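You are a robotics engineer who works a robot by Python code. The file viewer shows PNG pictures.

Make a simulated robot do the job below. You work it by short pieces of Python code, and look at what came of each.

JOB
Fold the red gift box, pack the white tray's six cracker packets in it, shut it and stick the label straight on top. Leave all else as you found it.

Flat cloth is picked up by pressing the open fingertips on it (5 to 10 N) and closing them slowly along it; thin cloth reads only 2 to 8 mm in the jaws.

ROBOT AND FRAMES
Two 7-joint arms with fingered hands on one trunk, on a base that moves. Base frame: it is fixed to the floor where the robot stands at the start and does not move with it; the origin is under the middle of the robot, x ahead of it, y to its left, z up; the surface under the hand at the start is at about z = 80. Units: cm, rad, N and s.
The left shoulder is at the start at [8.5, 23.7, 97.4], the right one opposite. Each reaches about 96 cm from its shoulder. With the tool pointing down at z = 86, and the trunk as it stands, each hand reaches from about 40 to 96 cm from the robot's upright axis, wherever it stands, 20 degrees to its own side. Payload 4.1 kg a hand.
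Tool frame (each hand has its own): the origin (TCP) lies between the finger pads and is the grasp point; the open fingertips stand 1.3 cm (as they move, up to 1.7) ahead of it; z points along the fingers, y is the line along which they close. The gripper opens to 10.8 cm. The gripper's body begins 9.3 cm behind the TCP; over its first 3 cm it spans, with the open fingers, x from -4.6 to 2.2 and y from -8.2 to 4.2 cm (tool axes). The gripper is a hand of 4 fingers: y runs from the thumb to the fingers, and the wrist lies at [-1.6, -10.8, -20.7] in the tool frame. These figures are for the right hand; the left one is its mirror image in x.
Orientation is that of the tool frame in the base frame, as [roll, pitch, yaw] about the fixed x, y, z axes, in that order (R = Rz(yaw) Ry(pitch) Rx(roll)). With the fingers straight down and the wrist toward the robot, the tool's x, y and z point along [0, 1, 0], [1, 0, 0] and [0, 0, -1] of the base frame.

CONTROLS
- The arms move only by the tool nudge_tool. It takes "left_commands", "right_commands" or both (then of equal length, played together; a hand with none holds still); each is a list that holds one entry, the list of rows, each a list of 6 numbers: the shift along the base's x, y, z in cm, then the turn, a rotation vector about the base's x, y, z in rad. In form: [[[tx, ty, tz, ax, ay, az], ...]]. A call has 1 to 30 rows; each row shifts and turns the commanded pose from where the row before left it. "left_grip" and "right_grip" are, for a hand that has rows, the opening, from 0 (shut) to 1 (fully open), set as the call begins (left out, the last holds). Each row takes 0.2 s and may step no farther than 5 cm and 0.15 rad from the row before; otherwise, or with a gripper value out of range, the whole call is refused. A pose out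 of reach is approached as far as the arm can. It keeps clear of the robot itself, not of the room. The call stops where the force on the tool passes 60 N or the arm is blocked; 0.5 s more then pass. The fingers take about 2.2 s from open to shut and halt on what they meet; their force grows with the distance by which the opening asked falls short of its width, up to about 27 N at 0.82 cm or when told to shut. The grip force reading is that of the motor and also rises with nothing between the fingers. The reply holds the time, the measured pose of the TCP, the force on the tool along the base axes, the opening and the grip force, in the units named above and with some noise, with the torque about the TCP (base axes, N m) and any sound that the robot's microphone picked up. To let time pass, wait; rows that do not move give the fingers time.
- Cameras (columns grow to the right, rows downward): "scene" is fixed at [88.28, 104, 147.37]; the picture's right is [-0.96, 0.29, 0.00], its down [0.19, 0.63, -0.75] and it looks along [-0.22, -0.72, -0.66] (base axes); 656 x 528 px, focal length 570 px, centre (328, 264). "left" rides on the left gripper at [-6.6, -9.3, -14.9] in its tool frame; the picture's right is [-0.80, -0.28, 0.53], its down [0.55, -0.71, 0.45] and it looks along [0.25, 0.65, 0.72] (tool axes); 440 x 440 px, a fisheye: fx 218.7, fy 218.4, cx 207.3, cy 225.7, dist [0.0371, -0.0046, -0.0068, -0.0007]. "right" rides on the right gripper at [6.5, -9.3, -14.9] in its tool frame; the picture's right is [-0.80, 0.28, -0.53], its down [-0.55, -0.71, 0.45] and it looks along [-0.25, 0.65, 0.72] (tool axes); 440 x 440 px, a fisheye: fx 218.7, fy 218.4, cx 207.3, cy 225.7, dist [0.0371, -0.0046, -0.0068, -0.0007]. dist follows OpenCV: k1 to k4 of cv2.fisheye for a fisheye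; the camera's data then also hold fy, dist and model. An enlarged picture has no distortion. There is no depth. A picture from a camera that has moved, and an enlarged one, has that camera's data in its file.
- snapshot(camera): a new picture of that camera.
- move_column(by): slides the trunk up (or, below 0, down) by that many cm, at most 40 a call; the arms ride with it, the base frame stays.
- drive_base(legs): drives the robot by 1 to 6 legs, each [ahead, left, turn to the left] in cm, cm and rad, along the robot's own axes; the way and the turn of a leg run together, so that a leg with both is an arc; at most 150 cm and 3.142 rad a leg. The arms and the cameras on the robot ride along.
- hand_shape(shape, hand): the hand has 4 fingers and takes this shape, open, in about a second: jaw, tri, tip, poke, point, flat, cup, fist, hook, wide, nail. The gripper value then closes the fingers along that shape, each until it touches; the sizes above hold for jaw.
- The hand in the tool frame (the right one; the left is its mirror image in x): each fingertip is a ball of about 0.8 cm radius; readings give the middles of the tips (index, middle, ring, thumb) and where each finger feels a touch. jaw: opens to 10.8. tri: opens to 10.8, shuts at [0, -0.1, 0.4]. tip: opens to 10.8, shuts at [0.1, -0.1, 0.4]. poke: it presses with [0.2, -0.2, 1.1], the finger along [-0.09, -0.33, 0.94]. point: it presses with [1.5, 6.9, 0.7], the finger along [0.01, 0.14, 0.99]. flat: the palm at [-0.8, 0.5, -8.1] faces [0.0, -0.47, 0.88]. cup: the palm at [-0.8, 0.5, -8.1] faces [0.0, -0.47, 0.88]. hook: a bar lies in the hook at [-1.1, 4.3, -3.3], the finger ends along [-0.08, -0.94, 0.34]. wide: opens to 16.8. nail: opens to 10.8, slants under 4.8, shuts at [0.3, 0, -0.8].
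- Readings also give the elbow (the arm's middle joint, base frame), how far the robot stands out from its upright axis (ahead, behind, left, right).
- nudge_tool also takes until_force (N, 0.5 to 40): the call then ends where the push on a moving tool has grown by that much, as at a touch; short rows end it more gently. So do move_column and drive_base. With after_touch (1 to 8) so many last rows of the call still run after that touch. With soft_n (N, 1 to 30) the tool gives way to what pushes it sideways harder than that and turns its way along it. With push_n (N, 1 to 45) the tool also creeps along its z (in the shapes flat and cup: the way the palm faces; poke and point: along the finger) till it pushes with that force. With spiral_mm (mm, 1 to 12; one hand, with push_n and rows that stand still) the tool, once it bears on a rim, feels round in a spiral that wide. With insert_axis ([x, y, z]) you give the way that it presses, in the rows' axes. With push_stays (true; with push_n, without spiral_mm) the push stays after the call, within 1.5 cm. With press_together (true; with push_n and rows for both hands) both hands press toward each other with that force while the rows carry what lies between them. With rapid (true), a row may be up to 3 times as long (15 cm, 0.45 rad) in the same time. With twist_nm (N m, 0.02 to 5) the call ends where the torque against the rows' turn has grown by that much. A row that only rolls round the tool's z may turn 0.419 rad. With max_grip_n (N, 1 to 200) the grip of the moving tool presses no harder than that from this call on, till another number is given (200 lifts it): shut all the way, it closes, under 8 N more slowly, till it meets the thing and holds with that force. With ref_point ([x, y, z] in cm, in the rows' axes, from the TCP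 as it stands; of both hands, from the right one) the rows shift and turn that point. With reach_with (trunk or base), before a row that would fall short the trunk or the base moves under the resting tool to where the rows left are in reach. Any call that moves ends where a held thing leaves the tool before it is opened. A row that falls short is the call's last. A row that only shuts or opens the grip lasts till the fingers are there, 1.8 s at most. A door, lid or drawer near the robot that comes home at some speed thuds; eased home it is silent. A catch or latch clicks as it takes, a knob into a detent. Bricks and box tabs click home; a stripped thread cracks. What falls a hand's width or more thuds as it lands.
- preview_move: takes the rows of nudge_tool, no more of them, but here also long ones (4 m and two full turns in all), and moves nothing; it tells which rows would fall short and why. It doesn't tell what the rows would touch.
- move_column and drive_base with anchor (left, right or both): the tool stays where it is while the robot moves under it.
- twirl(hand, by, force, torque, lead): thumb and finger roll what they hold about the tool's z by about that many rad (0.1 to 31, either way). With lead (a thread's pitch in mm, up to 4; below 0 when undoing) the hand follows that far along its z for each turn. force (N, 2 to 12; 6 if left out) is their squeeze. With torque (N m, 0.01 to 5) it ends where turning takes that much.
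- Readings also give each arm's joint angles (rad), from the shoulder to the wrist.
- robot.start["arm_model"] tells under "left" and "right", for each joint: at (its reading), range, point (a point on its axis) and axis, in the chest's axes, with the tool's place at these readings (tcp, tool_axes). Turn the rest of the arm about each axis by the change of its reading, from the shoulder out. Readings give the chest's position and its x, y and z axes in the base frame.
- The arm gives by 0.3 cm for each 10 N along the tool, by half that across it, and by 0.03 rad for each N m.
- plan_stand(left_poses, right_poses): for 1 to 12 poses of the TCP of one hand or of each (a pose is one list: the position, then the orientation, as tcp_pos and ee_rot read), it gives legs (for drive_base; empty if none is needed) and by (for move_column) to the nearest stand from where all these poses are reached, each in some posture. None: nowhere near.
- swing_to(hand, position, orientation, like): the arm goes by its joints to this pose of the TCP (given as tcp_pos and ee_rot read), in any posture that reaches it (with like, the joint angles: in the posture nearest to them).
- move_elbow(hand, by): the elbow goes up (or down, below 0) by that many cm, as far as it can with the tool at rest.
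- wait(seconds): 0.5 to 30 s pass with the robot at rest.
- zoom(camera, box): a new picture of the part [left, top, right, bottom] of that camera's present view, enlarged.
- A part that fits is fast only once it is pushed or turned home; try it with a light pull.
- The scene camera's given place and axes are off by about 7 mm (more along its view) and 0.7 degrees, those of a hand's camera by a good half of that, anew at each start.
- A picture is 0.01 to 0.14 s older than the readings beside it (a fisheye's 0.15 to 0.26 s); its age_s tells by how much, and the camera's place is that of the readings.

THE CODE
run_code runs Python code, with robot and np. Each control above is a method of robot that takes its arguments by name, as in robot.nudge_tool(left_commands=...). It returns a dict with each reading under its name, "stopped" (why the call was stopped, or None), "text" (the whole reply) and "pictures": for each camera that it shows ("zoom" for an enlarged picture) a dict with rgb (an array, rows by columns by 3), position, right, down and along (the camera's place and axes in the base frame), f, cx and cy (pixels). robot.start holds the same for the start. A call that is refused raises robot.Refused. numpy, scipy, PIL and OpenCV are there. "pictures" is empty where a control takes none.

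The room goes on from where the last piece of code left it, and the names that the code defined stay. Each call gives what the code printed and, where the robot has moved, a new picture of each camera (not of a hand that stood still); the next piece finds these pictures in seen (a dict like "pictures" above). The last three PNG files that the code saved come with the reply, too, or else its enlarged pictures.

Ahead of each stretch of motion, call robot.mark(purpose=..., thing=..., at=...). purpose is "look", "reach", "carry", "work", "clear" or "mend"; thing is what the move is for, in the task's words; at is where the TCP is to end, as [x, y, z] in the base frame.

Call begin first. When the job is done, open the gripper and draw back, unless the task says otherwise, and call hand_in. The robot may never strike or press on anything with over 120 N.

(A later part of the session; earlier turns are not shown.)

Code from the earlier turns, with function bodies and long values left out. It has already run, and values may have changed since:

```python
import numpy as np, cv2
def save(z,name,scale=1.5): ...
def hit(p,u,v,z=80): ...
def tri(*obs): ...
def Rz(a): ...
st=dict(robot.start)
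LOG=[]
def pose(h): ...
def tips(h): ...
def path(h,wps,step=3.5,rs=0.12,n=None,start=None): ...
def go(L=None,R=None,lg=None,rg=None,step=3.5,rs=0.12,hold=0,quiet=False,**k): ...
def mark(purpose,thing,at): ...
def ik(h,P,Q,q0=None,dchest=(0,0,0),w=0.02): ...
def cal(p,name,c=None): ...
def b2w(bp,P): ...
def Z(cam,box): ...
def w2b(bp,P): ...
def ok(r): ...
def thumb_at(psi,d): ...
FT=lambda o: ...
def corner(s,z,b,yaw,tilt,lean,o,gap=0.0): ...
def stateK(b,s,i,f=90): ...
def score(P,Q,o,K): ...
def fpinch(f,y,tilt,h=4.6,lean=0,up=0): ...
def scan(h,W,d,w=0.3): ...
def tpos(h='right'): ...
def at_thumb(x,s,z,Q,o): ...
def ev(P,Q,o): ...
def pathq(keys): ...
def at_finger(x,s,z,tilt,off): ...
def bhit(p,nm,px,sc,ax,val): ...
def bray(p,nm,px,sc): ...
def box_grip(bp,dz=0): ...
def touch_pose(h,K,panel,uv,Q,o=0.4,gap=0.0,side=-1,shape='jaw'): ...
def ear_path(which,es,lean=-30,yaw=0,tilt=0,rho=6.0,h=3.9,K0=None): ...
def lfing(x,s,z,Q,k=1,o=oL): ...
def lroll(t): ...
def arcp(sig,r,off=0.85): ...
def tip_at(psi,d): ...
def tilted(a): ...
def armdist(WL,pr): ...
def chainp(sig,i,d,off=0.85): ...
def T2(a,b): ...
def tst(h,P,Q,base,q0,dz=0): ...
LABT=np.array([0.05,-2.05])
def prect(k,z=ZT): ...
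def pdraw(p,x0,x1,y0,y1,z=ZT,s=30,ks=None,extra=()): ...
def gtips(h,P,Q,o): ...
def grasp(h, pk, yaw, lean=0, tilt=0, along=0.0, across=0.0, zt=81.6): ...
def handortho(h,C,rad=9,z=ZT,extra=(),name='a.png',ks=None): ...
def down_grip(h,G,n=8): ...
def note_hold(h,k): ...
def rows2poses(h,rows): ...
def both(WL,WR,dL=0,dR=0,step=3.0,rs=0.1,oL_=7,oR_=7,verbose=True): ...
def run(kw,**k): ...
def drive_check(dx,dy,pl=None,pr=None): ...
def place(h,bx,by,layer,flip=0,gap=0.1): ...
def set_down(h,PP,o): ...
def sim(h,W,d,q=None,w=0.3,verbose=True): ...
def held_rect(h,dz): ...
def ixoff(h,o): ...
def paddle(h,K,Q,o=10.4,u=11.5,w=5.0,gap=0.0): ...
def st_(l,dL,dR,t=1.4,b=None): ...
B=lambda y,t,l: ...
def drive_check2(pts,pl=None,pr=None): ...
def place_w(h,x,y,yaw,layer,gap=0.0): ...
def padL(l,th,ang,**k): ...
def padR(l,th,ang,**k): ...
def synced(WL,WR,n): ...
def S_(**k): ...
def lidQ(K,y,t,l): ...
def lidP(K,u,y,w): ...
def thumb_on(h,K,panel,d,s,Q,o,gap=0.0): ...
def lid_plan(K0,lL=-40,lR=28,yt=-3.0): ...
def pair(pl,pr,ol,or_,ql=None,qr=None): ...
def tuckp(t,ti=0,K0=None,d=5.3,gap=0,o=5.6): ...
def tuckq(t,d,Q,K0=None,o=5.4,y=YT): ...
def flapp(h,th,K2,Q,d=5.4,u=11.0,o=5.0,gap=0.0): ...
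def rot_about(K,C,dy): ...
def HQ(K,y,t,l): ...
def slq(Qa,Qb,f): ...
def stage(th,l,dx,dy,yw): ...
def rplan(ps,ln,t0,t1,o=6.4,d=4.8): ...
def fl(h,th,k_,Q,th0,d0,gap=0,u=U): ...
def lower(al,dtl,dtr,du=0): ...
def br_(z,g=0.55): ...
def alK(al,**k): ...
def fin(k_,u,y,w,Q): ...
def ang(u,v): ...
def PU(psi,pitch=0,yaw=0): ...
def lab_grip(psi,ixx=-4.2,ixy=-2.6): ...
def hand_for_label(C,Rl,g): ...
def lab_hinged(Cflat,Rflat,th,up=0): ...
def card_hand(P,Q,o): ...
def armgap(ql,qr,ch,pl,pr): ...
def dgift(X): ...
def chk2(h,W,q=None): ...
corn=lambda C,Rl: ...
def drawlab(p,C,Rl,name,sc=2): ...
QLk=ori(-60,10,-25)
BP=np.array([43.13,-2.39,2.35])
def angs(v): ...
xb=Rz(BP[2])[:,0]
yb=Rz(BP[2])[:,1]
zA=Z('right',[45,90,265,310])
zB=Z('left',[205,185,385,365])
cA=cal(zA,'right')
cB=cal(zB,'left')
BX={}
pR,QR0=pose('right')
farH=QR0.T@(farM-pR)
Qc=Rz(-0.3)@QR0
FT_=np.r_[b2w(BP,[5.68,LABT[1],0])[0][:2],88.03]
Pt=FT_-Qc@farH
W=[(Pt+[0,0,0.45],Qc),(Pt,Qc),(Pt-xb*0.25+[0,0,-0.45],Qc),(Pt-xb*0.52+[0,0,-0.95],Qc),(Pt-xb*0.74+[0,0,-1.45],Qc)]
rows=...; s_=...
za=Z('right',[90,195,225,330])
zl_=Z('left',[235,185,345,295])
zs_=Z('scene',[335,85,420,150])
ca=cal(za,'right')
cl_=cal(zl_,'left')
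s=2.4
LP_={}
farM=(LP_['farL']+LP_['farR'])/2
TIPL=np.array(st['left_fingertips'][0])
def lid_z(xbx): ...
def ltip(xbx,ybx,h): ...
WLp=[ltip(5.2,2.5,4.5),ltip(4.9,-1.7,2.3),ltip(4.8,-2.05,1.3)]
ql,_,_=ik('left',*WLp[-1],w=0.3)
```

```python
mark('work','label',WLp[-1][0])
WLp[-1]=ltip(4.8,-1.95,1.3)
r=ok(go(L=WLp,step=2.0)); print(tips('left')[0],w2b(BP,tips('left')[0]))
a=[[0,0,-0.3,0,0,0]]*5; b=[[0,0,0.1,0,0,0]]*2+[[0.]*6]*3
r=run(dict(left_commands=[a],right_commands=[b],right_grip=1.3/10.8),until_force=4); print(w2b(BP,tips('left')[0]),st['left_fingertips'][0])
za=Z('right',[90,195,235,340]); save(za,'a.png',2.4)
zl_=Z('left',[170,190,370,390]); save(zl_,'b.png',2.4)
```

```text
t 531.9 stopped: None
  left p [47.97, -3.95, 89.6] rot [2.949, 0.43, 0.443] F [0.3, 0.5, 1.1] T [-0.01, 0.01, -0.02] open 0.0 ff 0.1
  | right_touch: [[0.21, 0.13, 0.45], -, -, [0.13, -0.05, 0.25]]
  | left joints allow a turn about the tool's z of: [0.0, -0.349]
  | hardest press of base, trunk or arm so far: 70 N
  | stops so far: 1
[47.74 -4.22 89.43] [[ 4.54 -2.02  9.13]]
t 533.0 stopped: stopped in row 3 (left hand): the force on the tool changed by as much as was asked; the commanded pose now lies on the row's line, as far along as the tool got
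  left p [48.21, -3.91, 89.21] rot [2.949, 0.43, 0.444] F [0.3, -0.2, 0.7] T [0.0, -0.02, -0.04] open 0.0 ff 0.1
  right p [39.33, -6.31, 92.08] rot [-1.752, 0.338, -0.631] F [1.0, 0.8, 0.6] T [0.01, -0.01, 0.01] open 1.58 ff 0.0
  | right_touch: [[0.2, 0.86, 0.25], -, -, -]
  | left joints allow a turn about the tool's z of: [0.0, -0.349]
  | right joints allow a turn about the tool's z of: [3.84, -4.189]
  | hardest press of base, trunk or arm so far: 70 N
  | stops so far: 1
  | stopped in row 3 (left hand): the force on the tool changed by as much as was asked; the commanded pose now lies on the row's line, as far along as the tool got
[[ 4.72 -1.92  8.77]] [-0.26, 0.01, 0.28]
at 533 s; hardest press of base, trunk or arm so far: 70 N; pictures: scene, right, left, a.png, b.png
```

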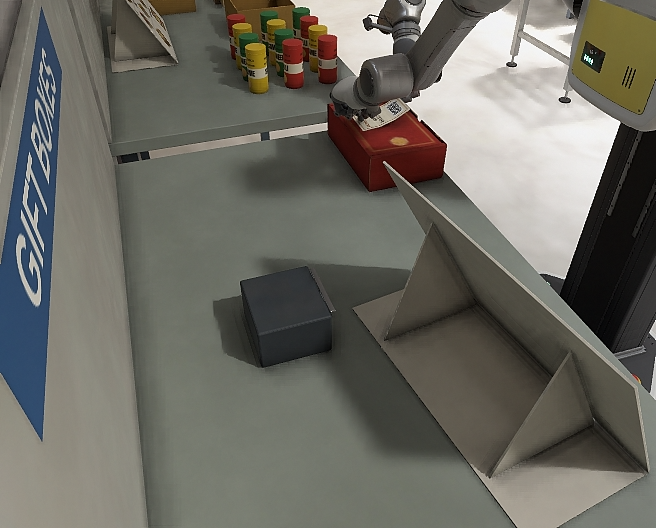

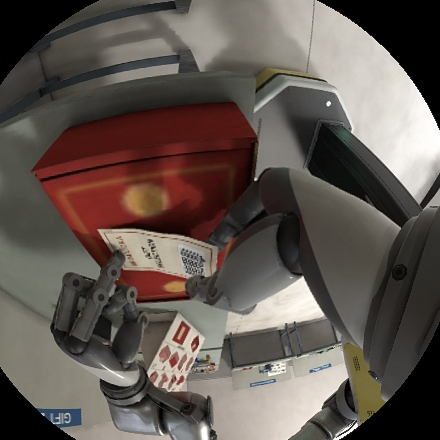

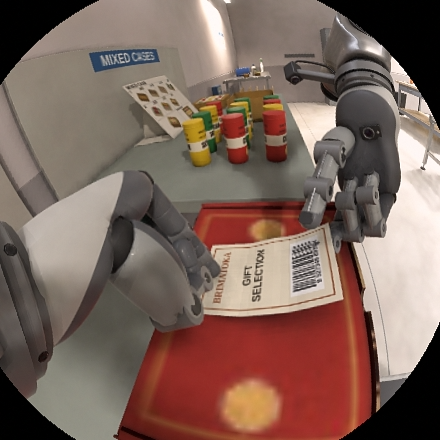

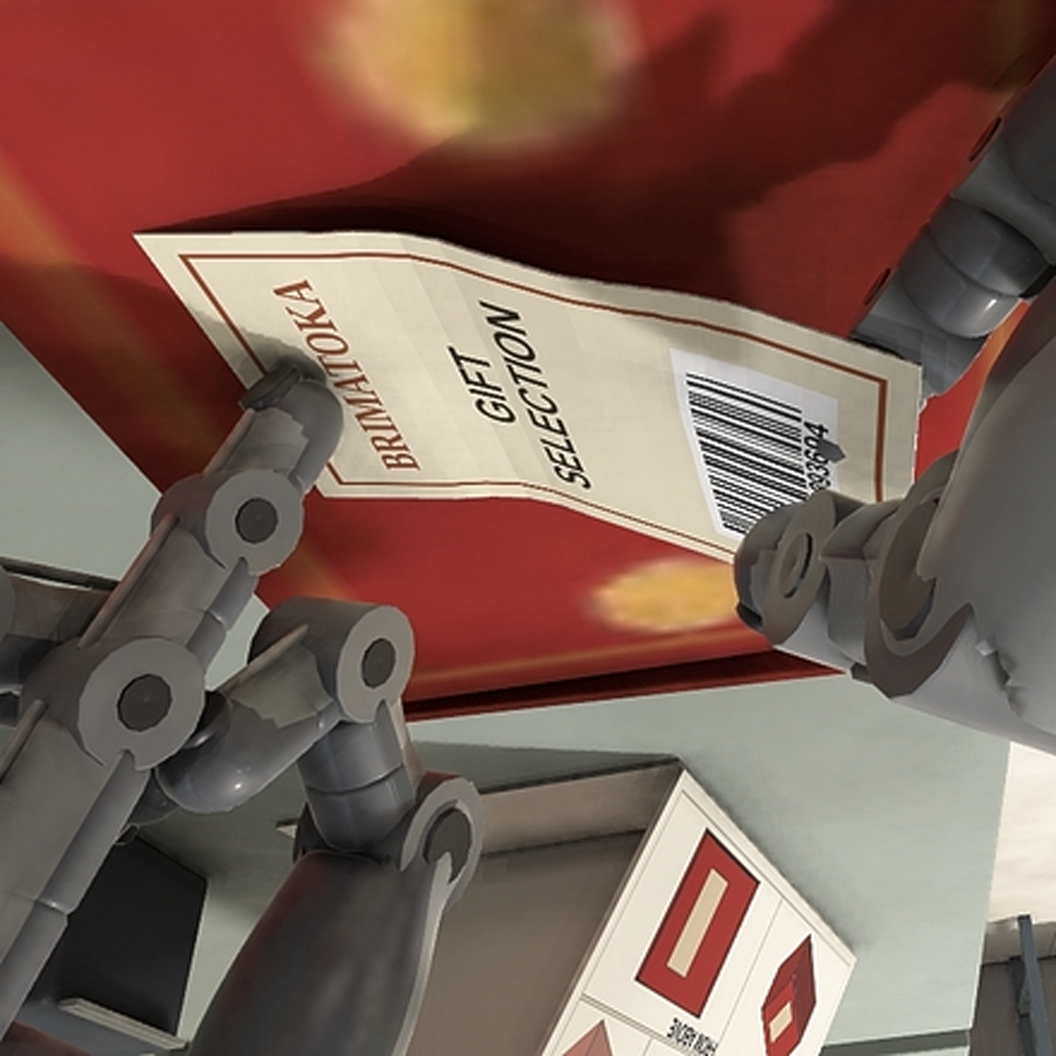

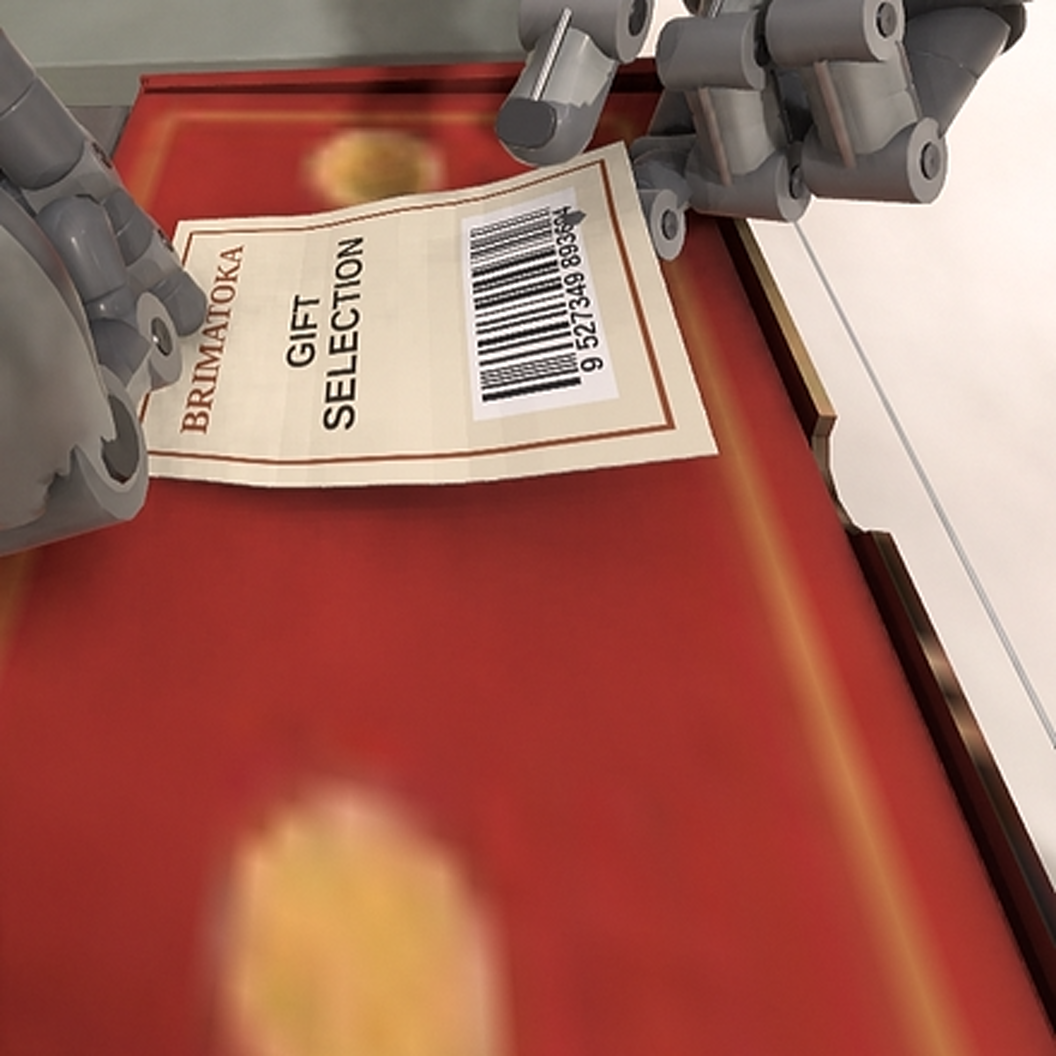

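```python
a=[[0,0,-0.3,0,0,0],[0,0,-0.2,0,0,0]]+[[0.]*6]*5
b=[[0.]*6]*2+[list(np.r_[-xb*d+[0,0,dz],0,0,0]) for d,dz in ((0.6,0.0),(0.9,0.1),(1.2,0.3))]+[[0.]*6]*2
mark('clear','label',pose('right')[0]-xb*2.7)
r=ok(run(dict(left_commands=[a],right_commands=[b]))); print(w2b(BP,tips('left')[0]),st['left_fingertips'][0])
za=Z('right',[70,175,235,340]); save(za,'a.png',2.4)
zl_=Z('left',[170,190,370,390]); save(zl_,'b.png',2.4)
```

```text
t 536.0 stopped: None
  left p [48.28, -3.93, 88.95] rot [2.945, 0.432, 0.441] F [-0.5, 2.1, 8.1] T [-0.01, -0.01, 0.0] open 0.0 ff 0.0
  right p [36.64, -6.46, 92.5] rot [-1.752, 0.338, -0.631] F [0.0, -0.6, 0.0] T [-0.03, -0.02, 0.02] open 1.35 ff 0.0
  | left_mean force: [0.01, 0.88, 6.96]
  | left_touch: [[0.36, 0.22, 1.11], -, -, -]
  | right_mean force: [0.02, -0.13, 0.11]
  | right_touch: [[-0.03, 0.65, 0.47], -, -, -]
  | left joints allow a turn about the tool's z of: [0.0, -0.349]
  | right joints allow a turn about the tool's z of: [3.665, -0.524]
  | hardest press of base, trunk or arm so far: 70 N
  | stops so far: 1
[[ 4.79 -1.95  8.51]] [-0.26, 0.01, 0.28]
at 536 s; hardest press of base, trunk or arm so far: 70 N; pictures: scene, right, a.png, b.png
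```

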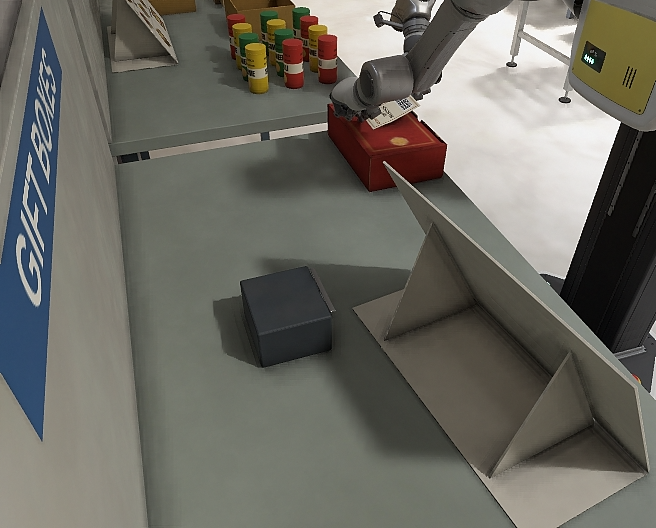

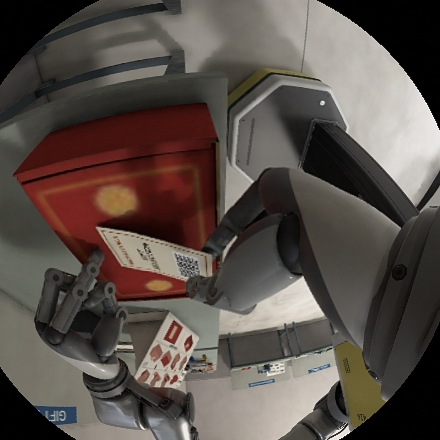

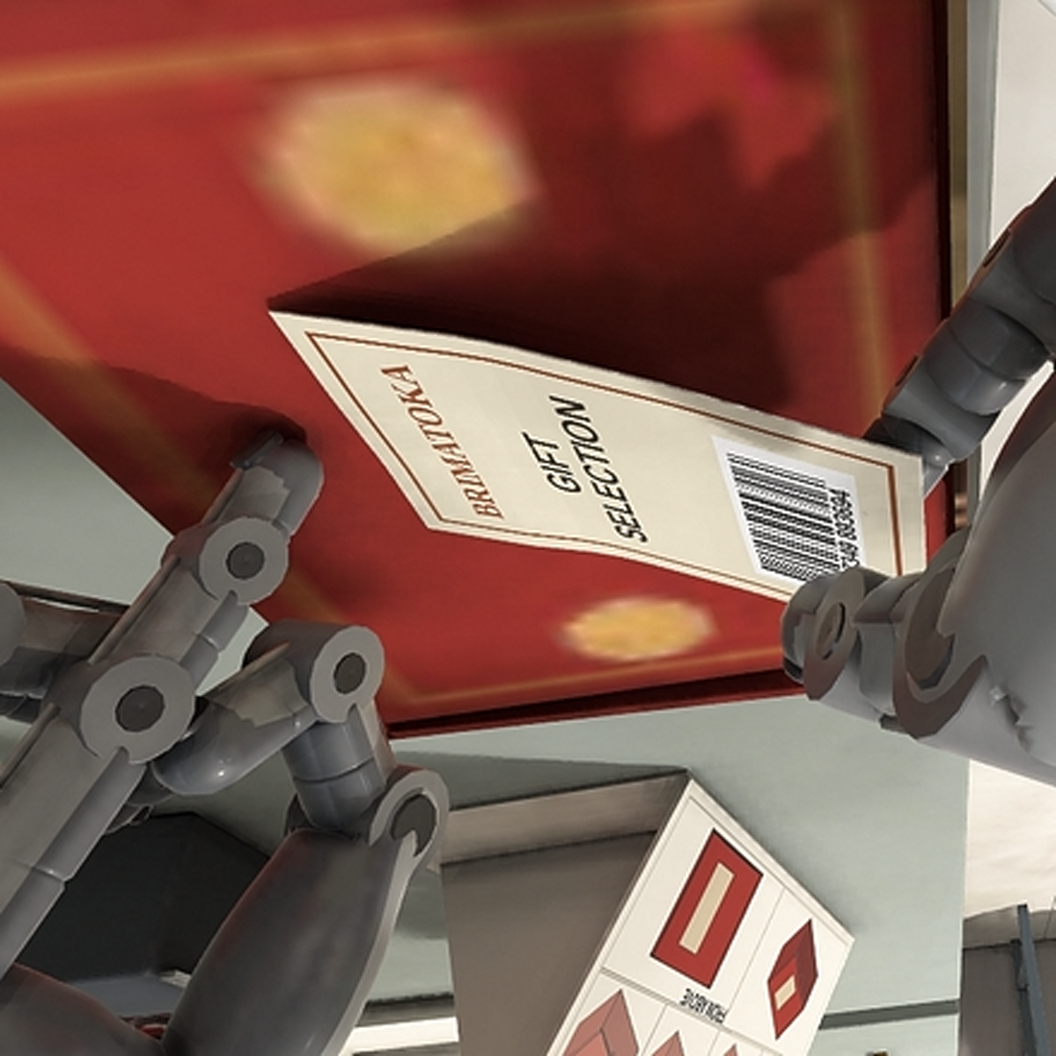

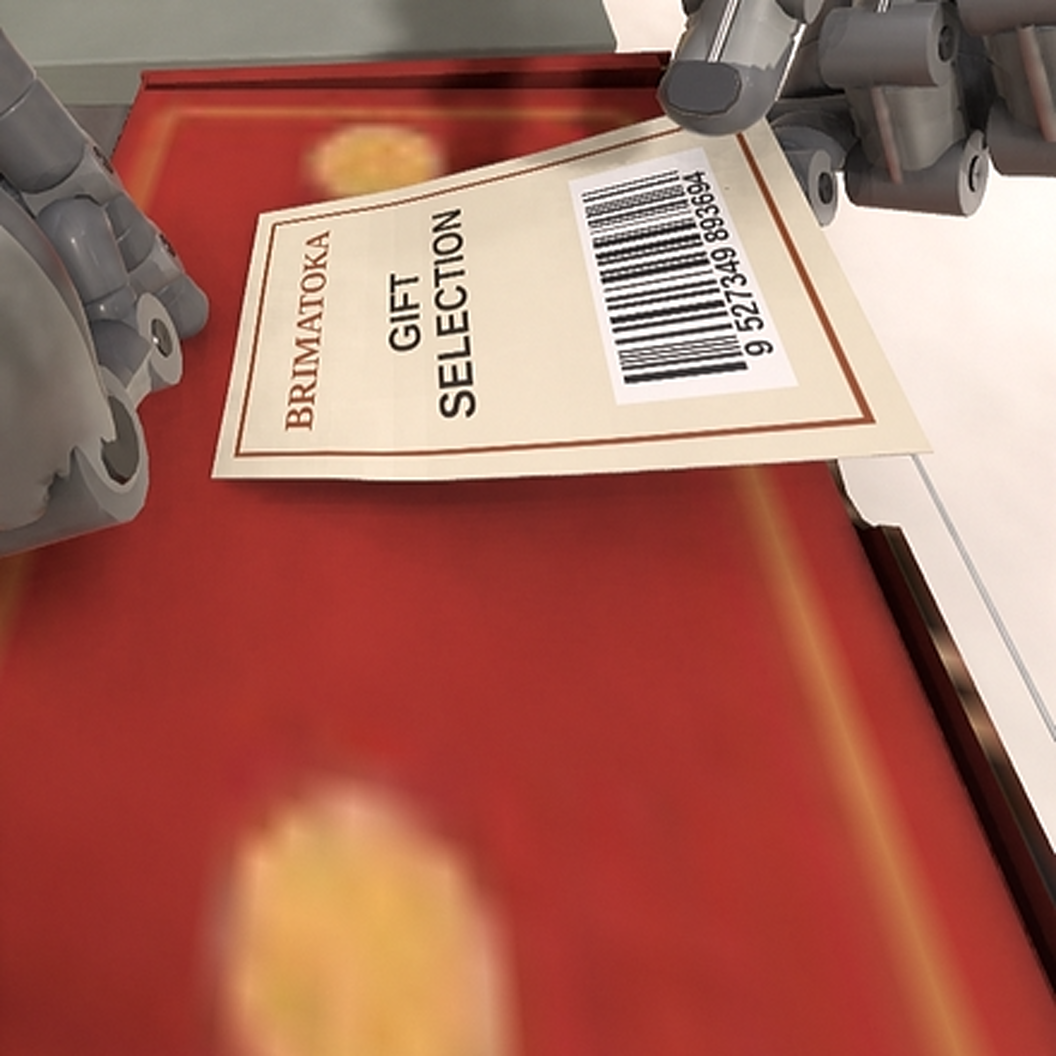

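```python
def tri2(cl_,ca,items,s=2.4):
    out={}
    for nm,a_,b_ in items:
        X,e=tri((cl_,(a_[0]+.5)/s-.5,(a_[1]+.5)/s-.5),(ca,(b_[0]+.5)/s-.5,(b_[1]+.5)/s-.5)); out[nm]=X; print(nm,X.round(2),w2b(BP,X)[0].round(2),e)
    return out
ca=cal(za,'right'); cl_=cal(zl_,'left')
LP_=tri2(cl_,ca,(('farR',(258,214),(268,311)),('farL',(212,477),(428,528)),('bfR',(270,225),(305,332)),('bfL',(234,455),(438,520)),('bcR',(568,181),(710,436)),('bcL',(618,403),(757,577))))
print(angs(LP_['farL']-LP_['farR']),angs(LP_['bfL']-LP_['bfR']),angs(LP_['bcL']-LP_['bcR']))
print(w2b(BP,tips('right')).round(2))
z1=Z('left',[290,215,360,285]); save(z1,'a.png',2); z2=Z('right',[180,225,240,285]); save(z2,'b.png',2)
zs_=Z('scene',[345,85,430,150]); save(zs_,'c.png',1.6)
print([ (r['time'],r['right_ft_force']) for r in LOG[-3:]]); print(LOG[-1]['text'][-400:])
```

```text
farR [46.69 -8.04 88.19] [ 3.33 -5.79  7.89] [0.03, 0.03]
farL [46.41 -0.43 88.09] [3.36 1.83 7.79] [0.01, 0.01]
bfR [46.25 -7.54 88.3 ] [ 2.91 -5.28  8.  ] [0.04, 0.04]
bfL [46.02 -0.92 88.21] [2.95 1.35 7.91] [0.01, 0.01]
bcR [39.3  -7.06 90.81] [-4.02 -4.51 10.51] [0.04, 0.04]
bcL [39.07 -1.71 90.66] [-4.02  0.85 10.36] [0.05, 0.05]
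(np.float64(-0.2), np.float64(-0.7), np.float64(7.62)) (np.float64(-0.3), np.float64(-0.7), np.float64(6.63)) (np.float64(0.1), np.float64(-1.7), np.float64(5.36))
[[ -6.92  -3.42  10.81]
 [-10.14  -7.27  13.8 ]
 [-11.79  -7.07  14.81]
 [ -5.96  -3.57  13.54]]
[(531.9, [-0.5, 0.5, 0.0]), (533.0, [1.0, 0.8, 0.6]), (536.0, [0.0, -0.6, 0.0])]
ol's z of: [0.0, -0.349]
right joints allow a turn about the tool's z of: [3.665, -0.524]
trunk travel left (down, up): [-65.5, 28.5]
robot x, y, heading: [-6.09, 18.85, -0.003]
stands out: [62.8, 28.9, 30.6, 69.7]
chest position: [-5.68, 18.37, 114.9]
chest axes: [[1.0, -0.004, -0.0027], [0.004, 1.0, 0.0019], [0.0027, -0.0019, 1.0]]
hardest press of base, trunk or arm so far: 70 N
stops so far: 1
at 536 s; hardest press of base, trunk or arm so far: 70 N; pictures: a.png, b.png, c.png
```

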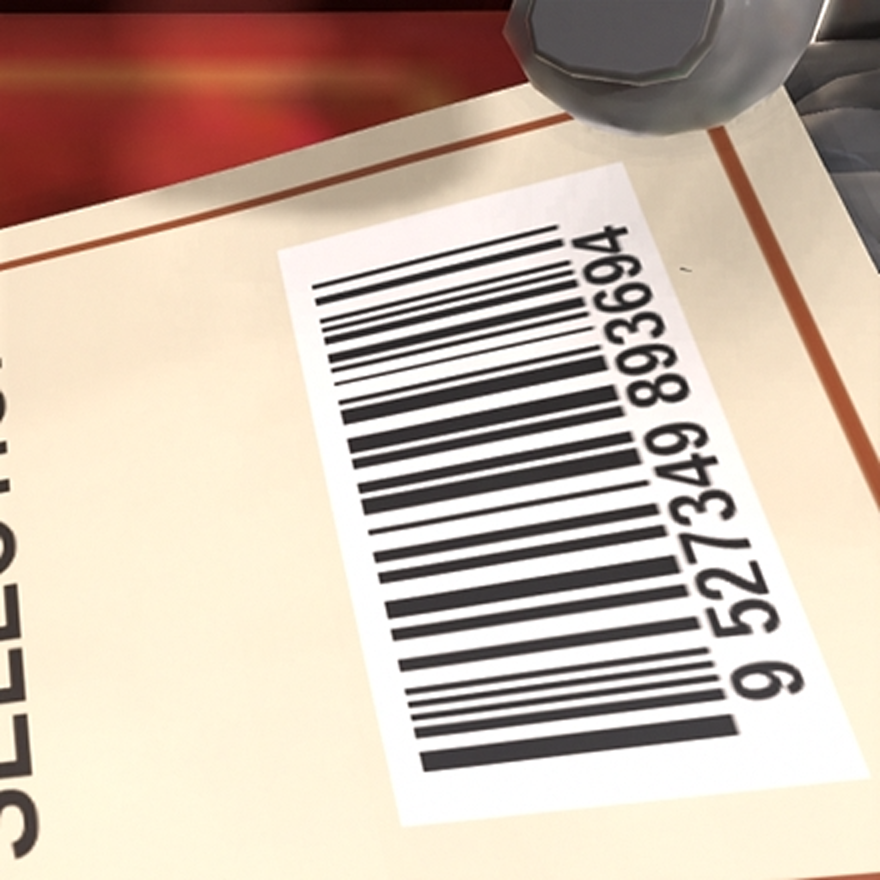

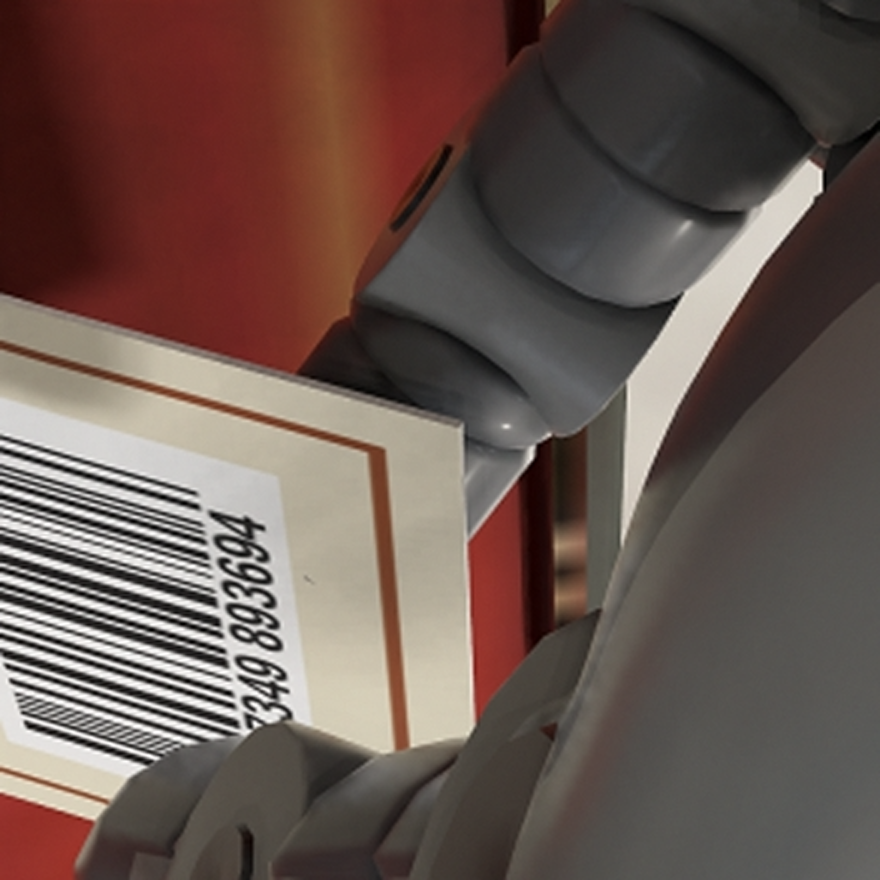

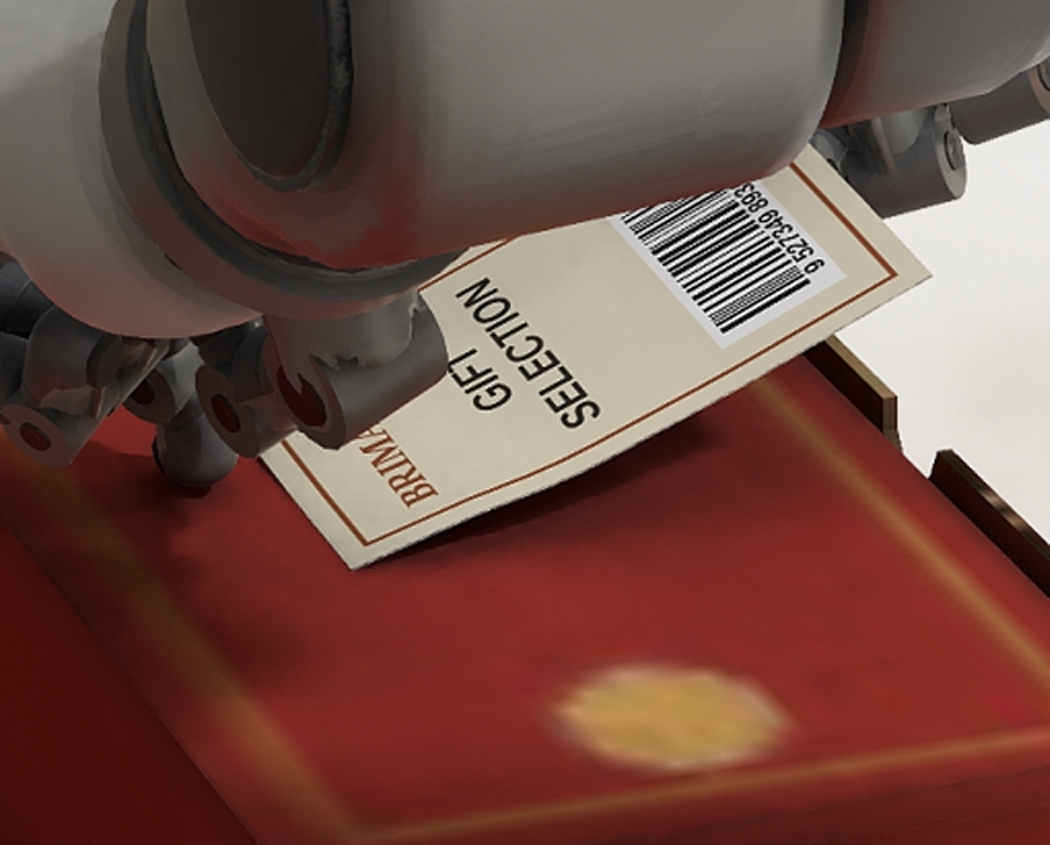

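```python
pR,QR0=pose('right')
a=[list(np.r_[-xb*0.2+[0,0,0.9],0,0,0]),list(np.r_[-xb*0.3+[0,0,0.9],0,0,0])]+[[0.]*6]*6
b=[[0.]*6]*2+[list(np.r_[xb*d+[0,0,dz],0,0,0]) for d,dz in ((0.6,-0.05),(0.8,-0.1),(0.7,-0.1),(0.5,-0.1))]+[[0.]*6]*2
mark('mend','label',pR+xb*2.6)
r=ok(run(dict(left_commands=[a],right_commands=[b]))); print(w2b(BP,tips('left')[0]),w2b(BP,tips('right')[0]))
za=Z('right',[80,185,235,340]); save(za,'a.png',2.4)
zl_=Z('left',[170,190,370,390]); save(zl_,'b.png',2.4)
zs_=Z('scene',[345,85,430,150]); save(zs_,'c.png',1.6)
```

```text
t 537.8 stopped: None
  left p [47.65, -4.03, 90.42] rot [2.947, 0.429, 0.441] F [-0.9, 0.1, -0.1] T [0.0, -0.03, 0.02] open 0.0 ff 0.1
  right p [39.37, -6.23, 92.1] rot [-1.753, 0.339, -0.632] F [0.8, 0.2, 0.2] T [-0.03, 0.02, 0.0] open 1.39 ff 0.0
  | left_mean force: [-0.22, 0.29, -0.15]
  | right_mean force: [0.08, -0.4, 0.07]
  | right_touch: [[0.07, 0.8, 0.49], -, -, -]
  | left joints allow a turn about the tool's z of: [0.0, -0.349]
  | right joints allow a turn about the tool's z of: [3.84, -4.189]
  | hardest press of base, trunk or arm so far: 70 N
  | stops so far: 1
[[ 4.2  -2.08  9.99]] [[-4.28 -3.26 10.41]]
at 538 s; hardest press of base, trunk or arm so far: 70 N; pictures: scene, right, left, a.png, b.png, c.png
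```

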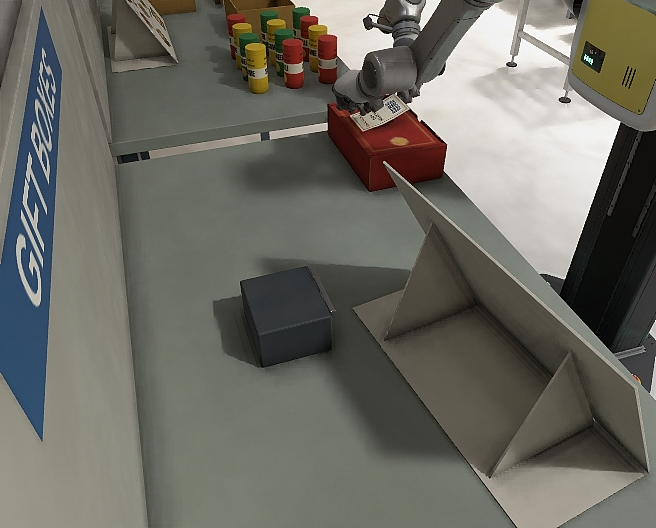

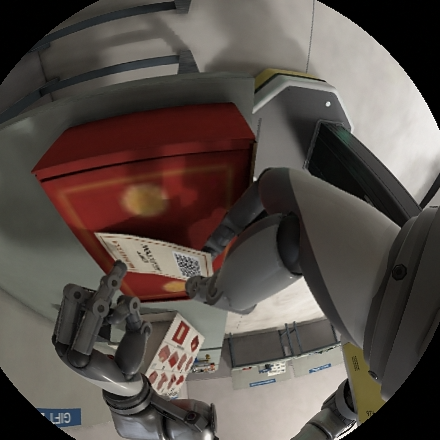

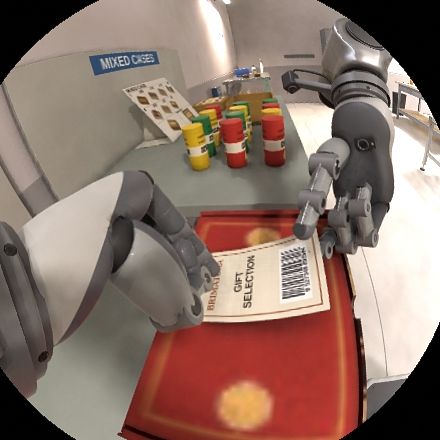

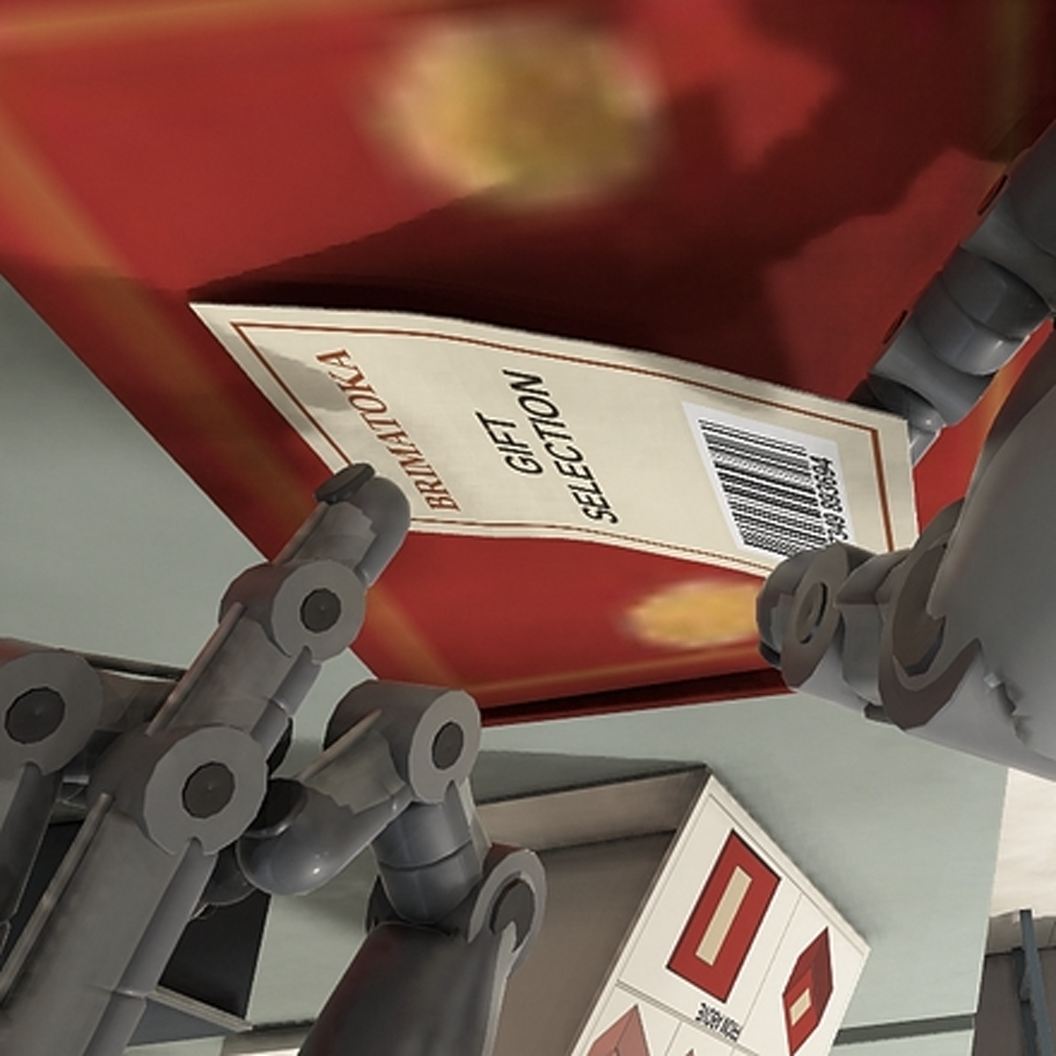

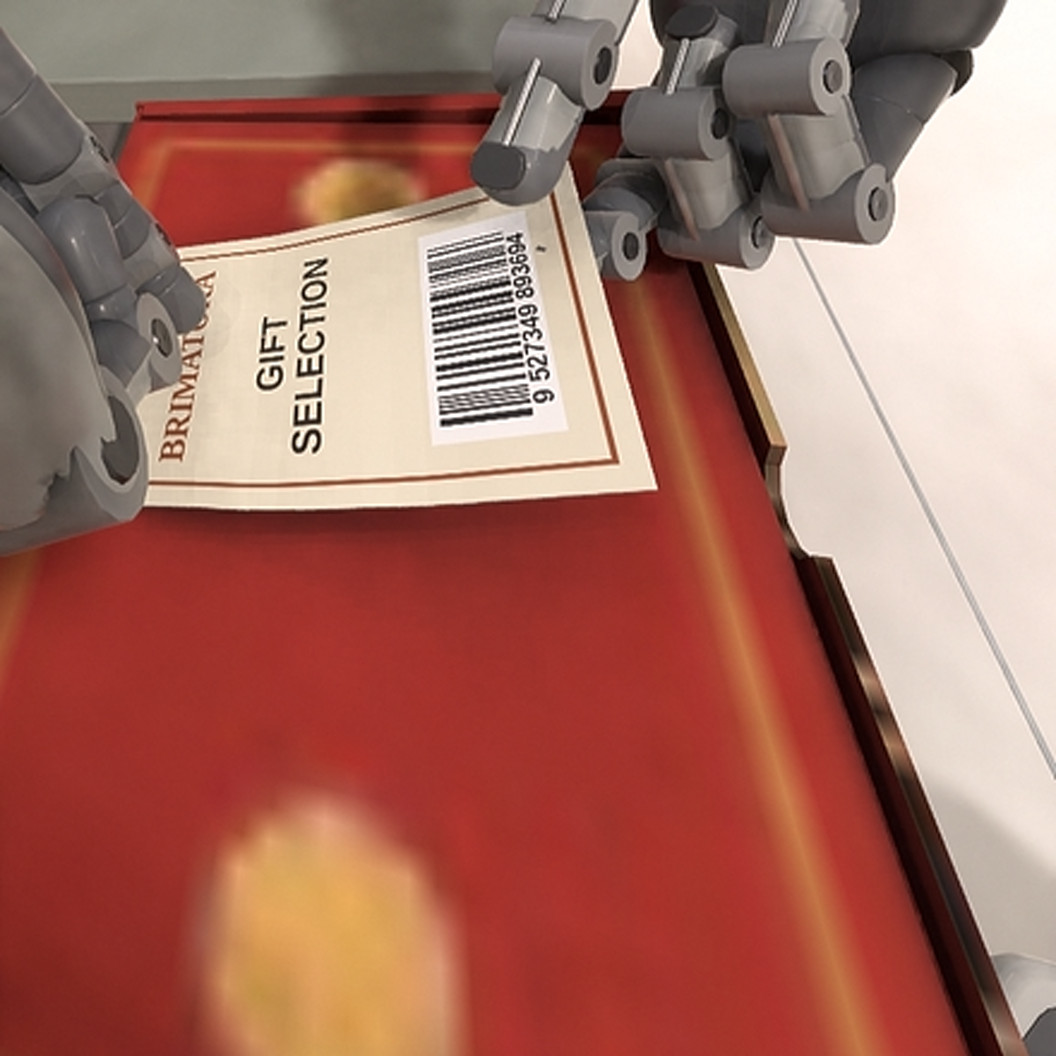

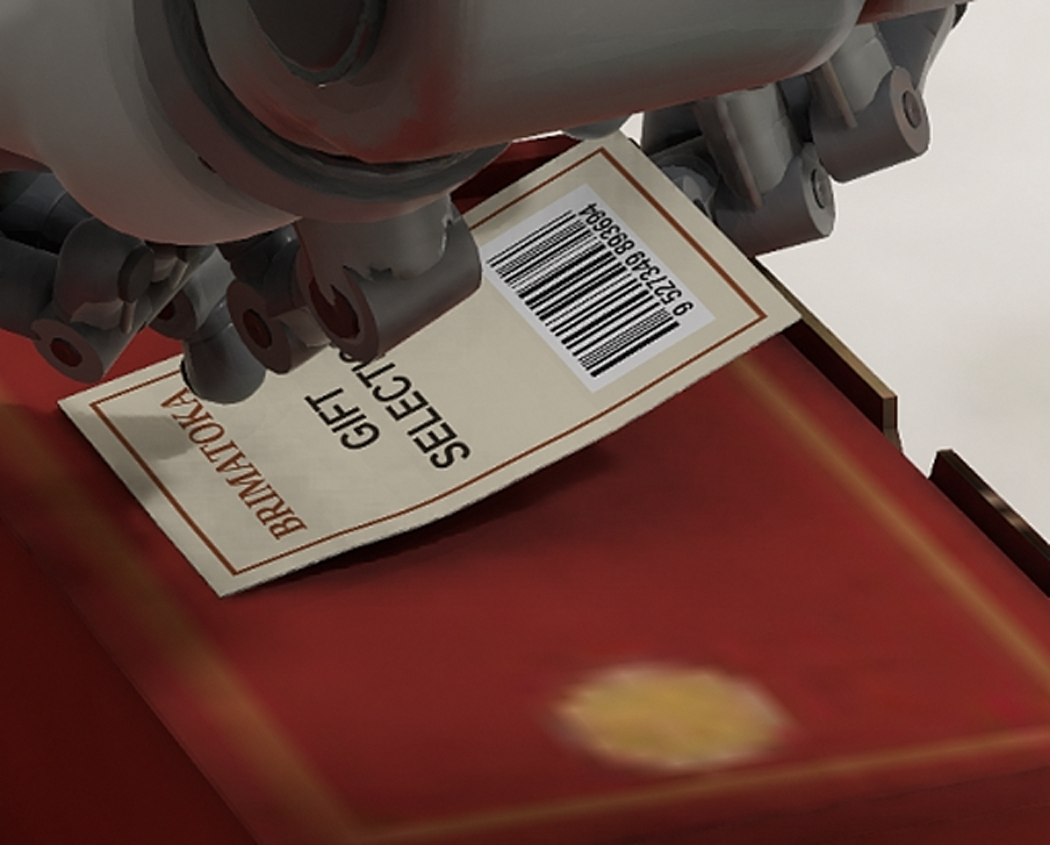

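```python
BPs=np.array([43.28,-2.49,2.54]); cs2=cal(zs_,'scene'); ca=cal(za,'right'); cl_=cal(zl_,'left')
def tri3(items):
    out={}
    for nm,a_,b_,c_ in items:
        obs=[]
        if a_: 
            q=dict(cs2); q['position']=np.array(cs2['position'])+np.array([-0.15,0.1,0]); obs.append((q,(a_[0]+.5)/1.6-.5,(a_[1]+.5)/1.6-.5))
        if b_: obs.append((ca,(b_[0]+.5)/2.4-.5,(b_[1]+.5)/2.4-.5))
        if c_: obs.append((cl_,(c_[0]+.5)/2.4-.5,(c_[1]+.5)/2.4-.5))
        X,e=tri(*obs); out[nm]=X; print(nm,w2b(BP,X)[0].round(2),e)
    return out
LP_=tri3((('farR',(57,403),(189,303),None),('bfR',(89,404),(231,321),None),('nearL',(802,319),None,(658,490)),('bnL',(765,317),None,(618,462)),('bcR',None,(682,401),(417,238)),('bcL',(594,392),None,(432,446))))
for nm,(u,v),z in (('farL',(220,597),88.13),('farR',(57,403),88.13),('bfL',(235,575),88.2),('bfR',(89,404),88.2)): print(nm,w2b(BPs,hit(cs2,u/1.6,v/1.6,z))[0].round(2))
```

```text
farR [ 6.03 -5.34  7.93] [0.03, 0.03]
bfR [ 5.56 -4.92  8.02] [0.02, 0.02]
nearL [-5.14  1.8  11.01] [0.03, 0.03]
bnL [-4.66  1.33 10.91] [0.03, 0.03]
bcR [-1.53 -4.45 10.14] [0.04, 0.04]
bcL [-1.7   0.78  9.73] [0.05, 0.05]
farL [5.87 2.3  7.83]
farR [ 5.91 -5.5   7.83]
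bfL [5.37 1.77 7.9 ]
bfR [ 5.43 -5.14  7.9 ]
at 538 s; hardest press of base, trunk or arm so far: 70 N; pictures: none, as the robot has not moved
```

```python
pR,QR0=pose('right'); pin_=pR+QR0@[0.15,0,0.37]
Rr=Rz(-2.2); Pn=pin_+Rr@(pR-pin_)-yb*0.1-xb*0.1+[0,0,-0.1]
mark('mend','label',Pn)
rows=[[0.]*6]*4+path('right',[(Pn,Rr@QR0)],n=3)+[[0.]*6]
r=ok(run(dict(right_commands=[rows],right_grip=0.0))); print(st['right_fingertips'])
za=Z('right',[80,185,235,340]); save(za,'a.png',2.4)
zl_=Z('left',[170,190,370,390]); save(zl_,'b.png',2.4)
zs_=Z('scene',[345,85,430,150]); save(zs_,'c.png',1.6)
```

```text
t 541.1 stopped: None
  left p [47.66, -4.03, 90.41] rot [2.947, 0.429, 0.441] F [0.2, -0.1, -0.5] T [-0.02, -0.03, 0.0] open 0.0 ff 0.0
  right p [39.28, -6.39, 92.03] rot [-1.751, 0.343, -0.67] F [-0.1, 0.2, -0.3] T [0.02, 0.0, -0.03] open 0.59 ff 9.7
  | right_touch: [[0.13, 0.41, 0.25], -, -, [0.24, 0.28, 0.25]]
  | right joints allow a turn about the tool's z of: [3.84, -4.189]
  | hardest press of base, trunk or arm so far: 70 N
  | stops so far: 1
[[0.22, 0.92, 0.22], [-0.82, -0.17, -6.4], [-2.69, -0.42, -7.11], [0.24, -0.22, 0.26]]
at 541 s; hardest press of base, trunk or arm so far: 70 N; pictures: scene, right, a.png, b.png, c.png
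```

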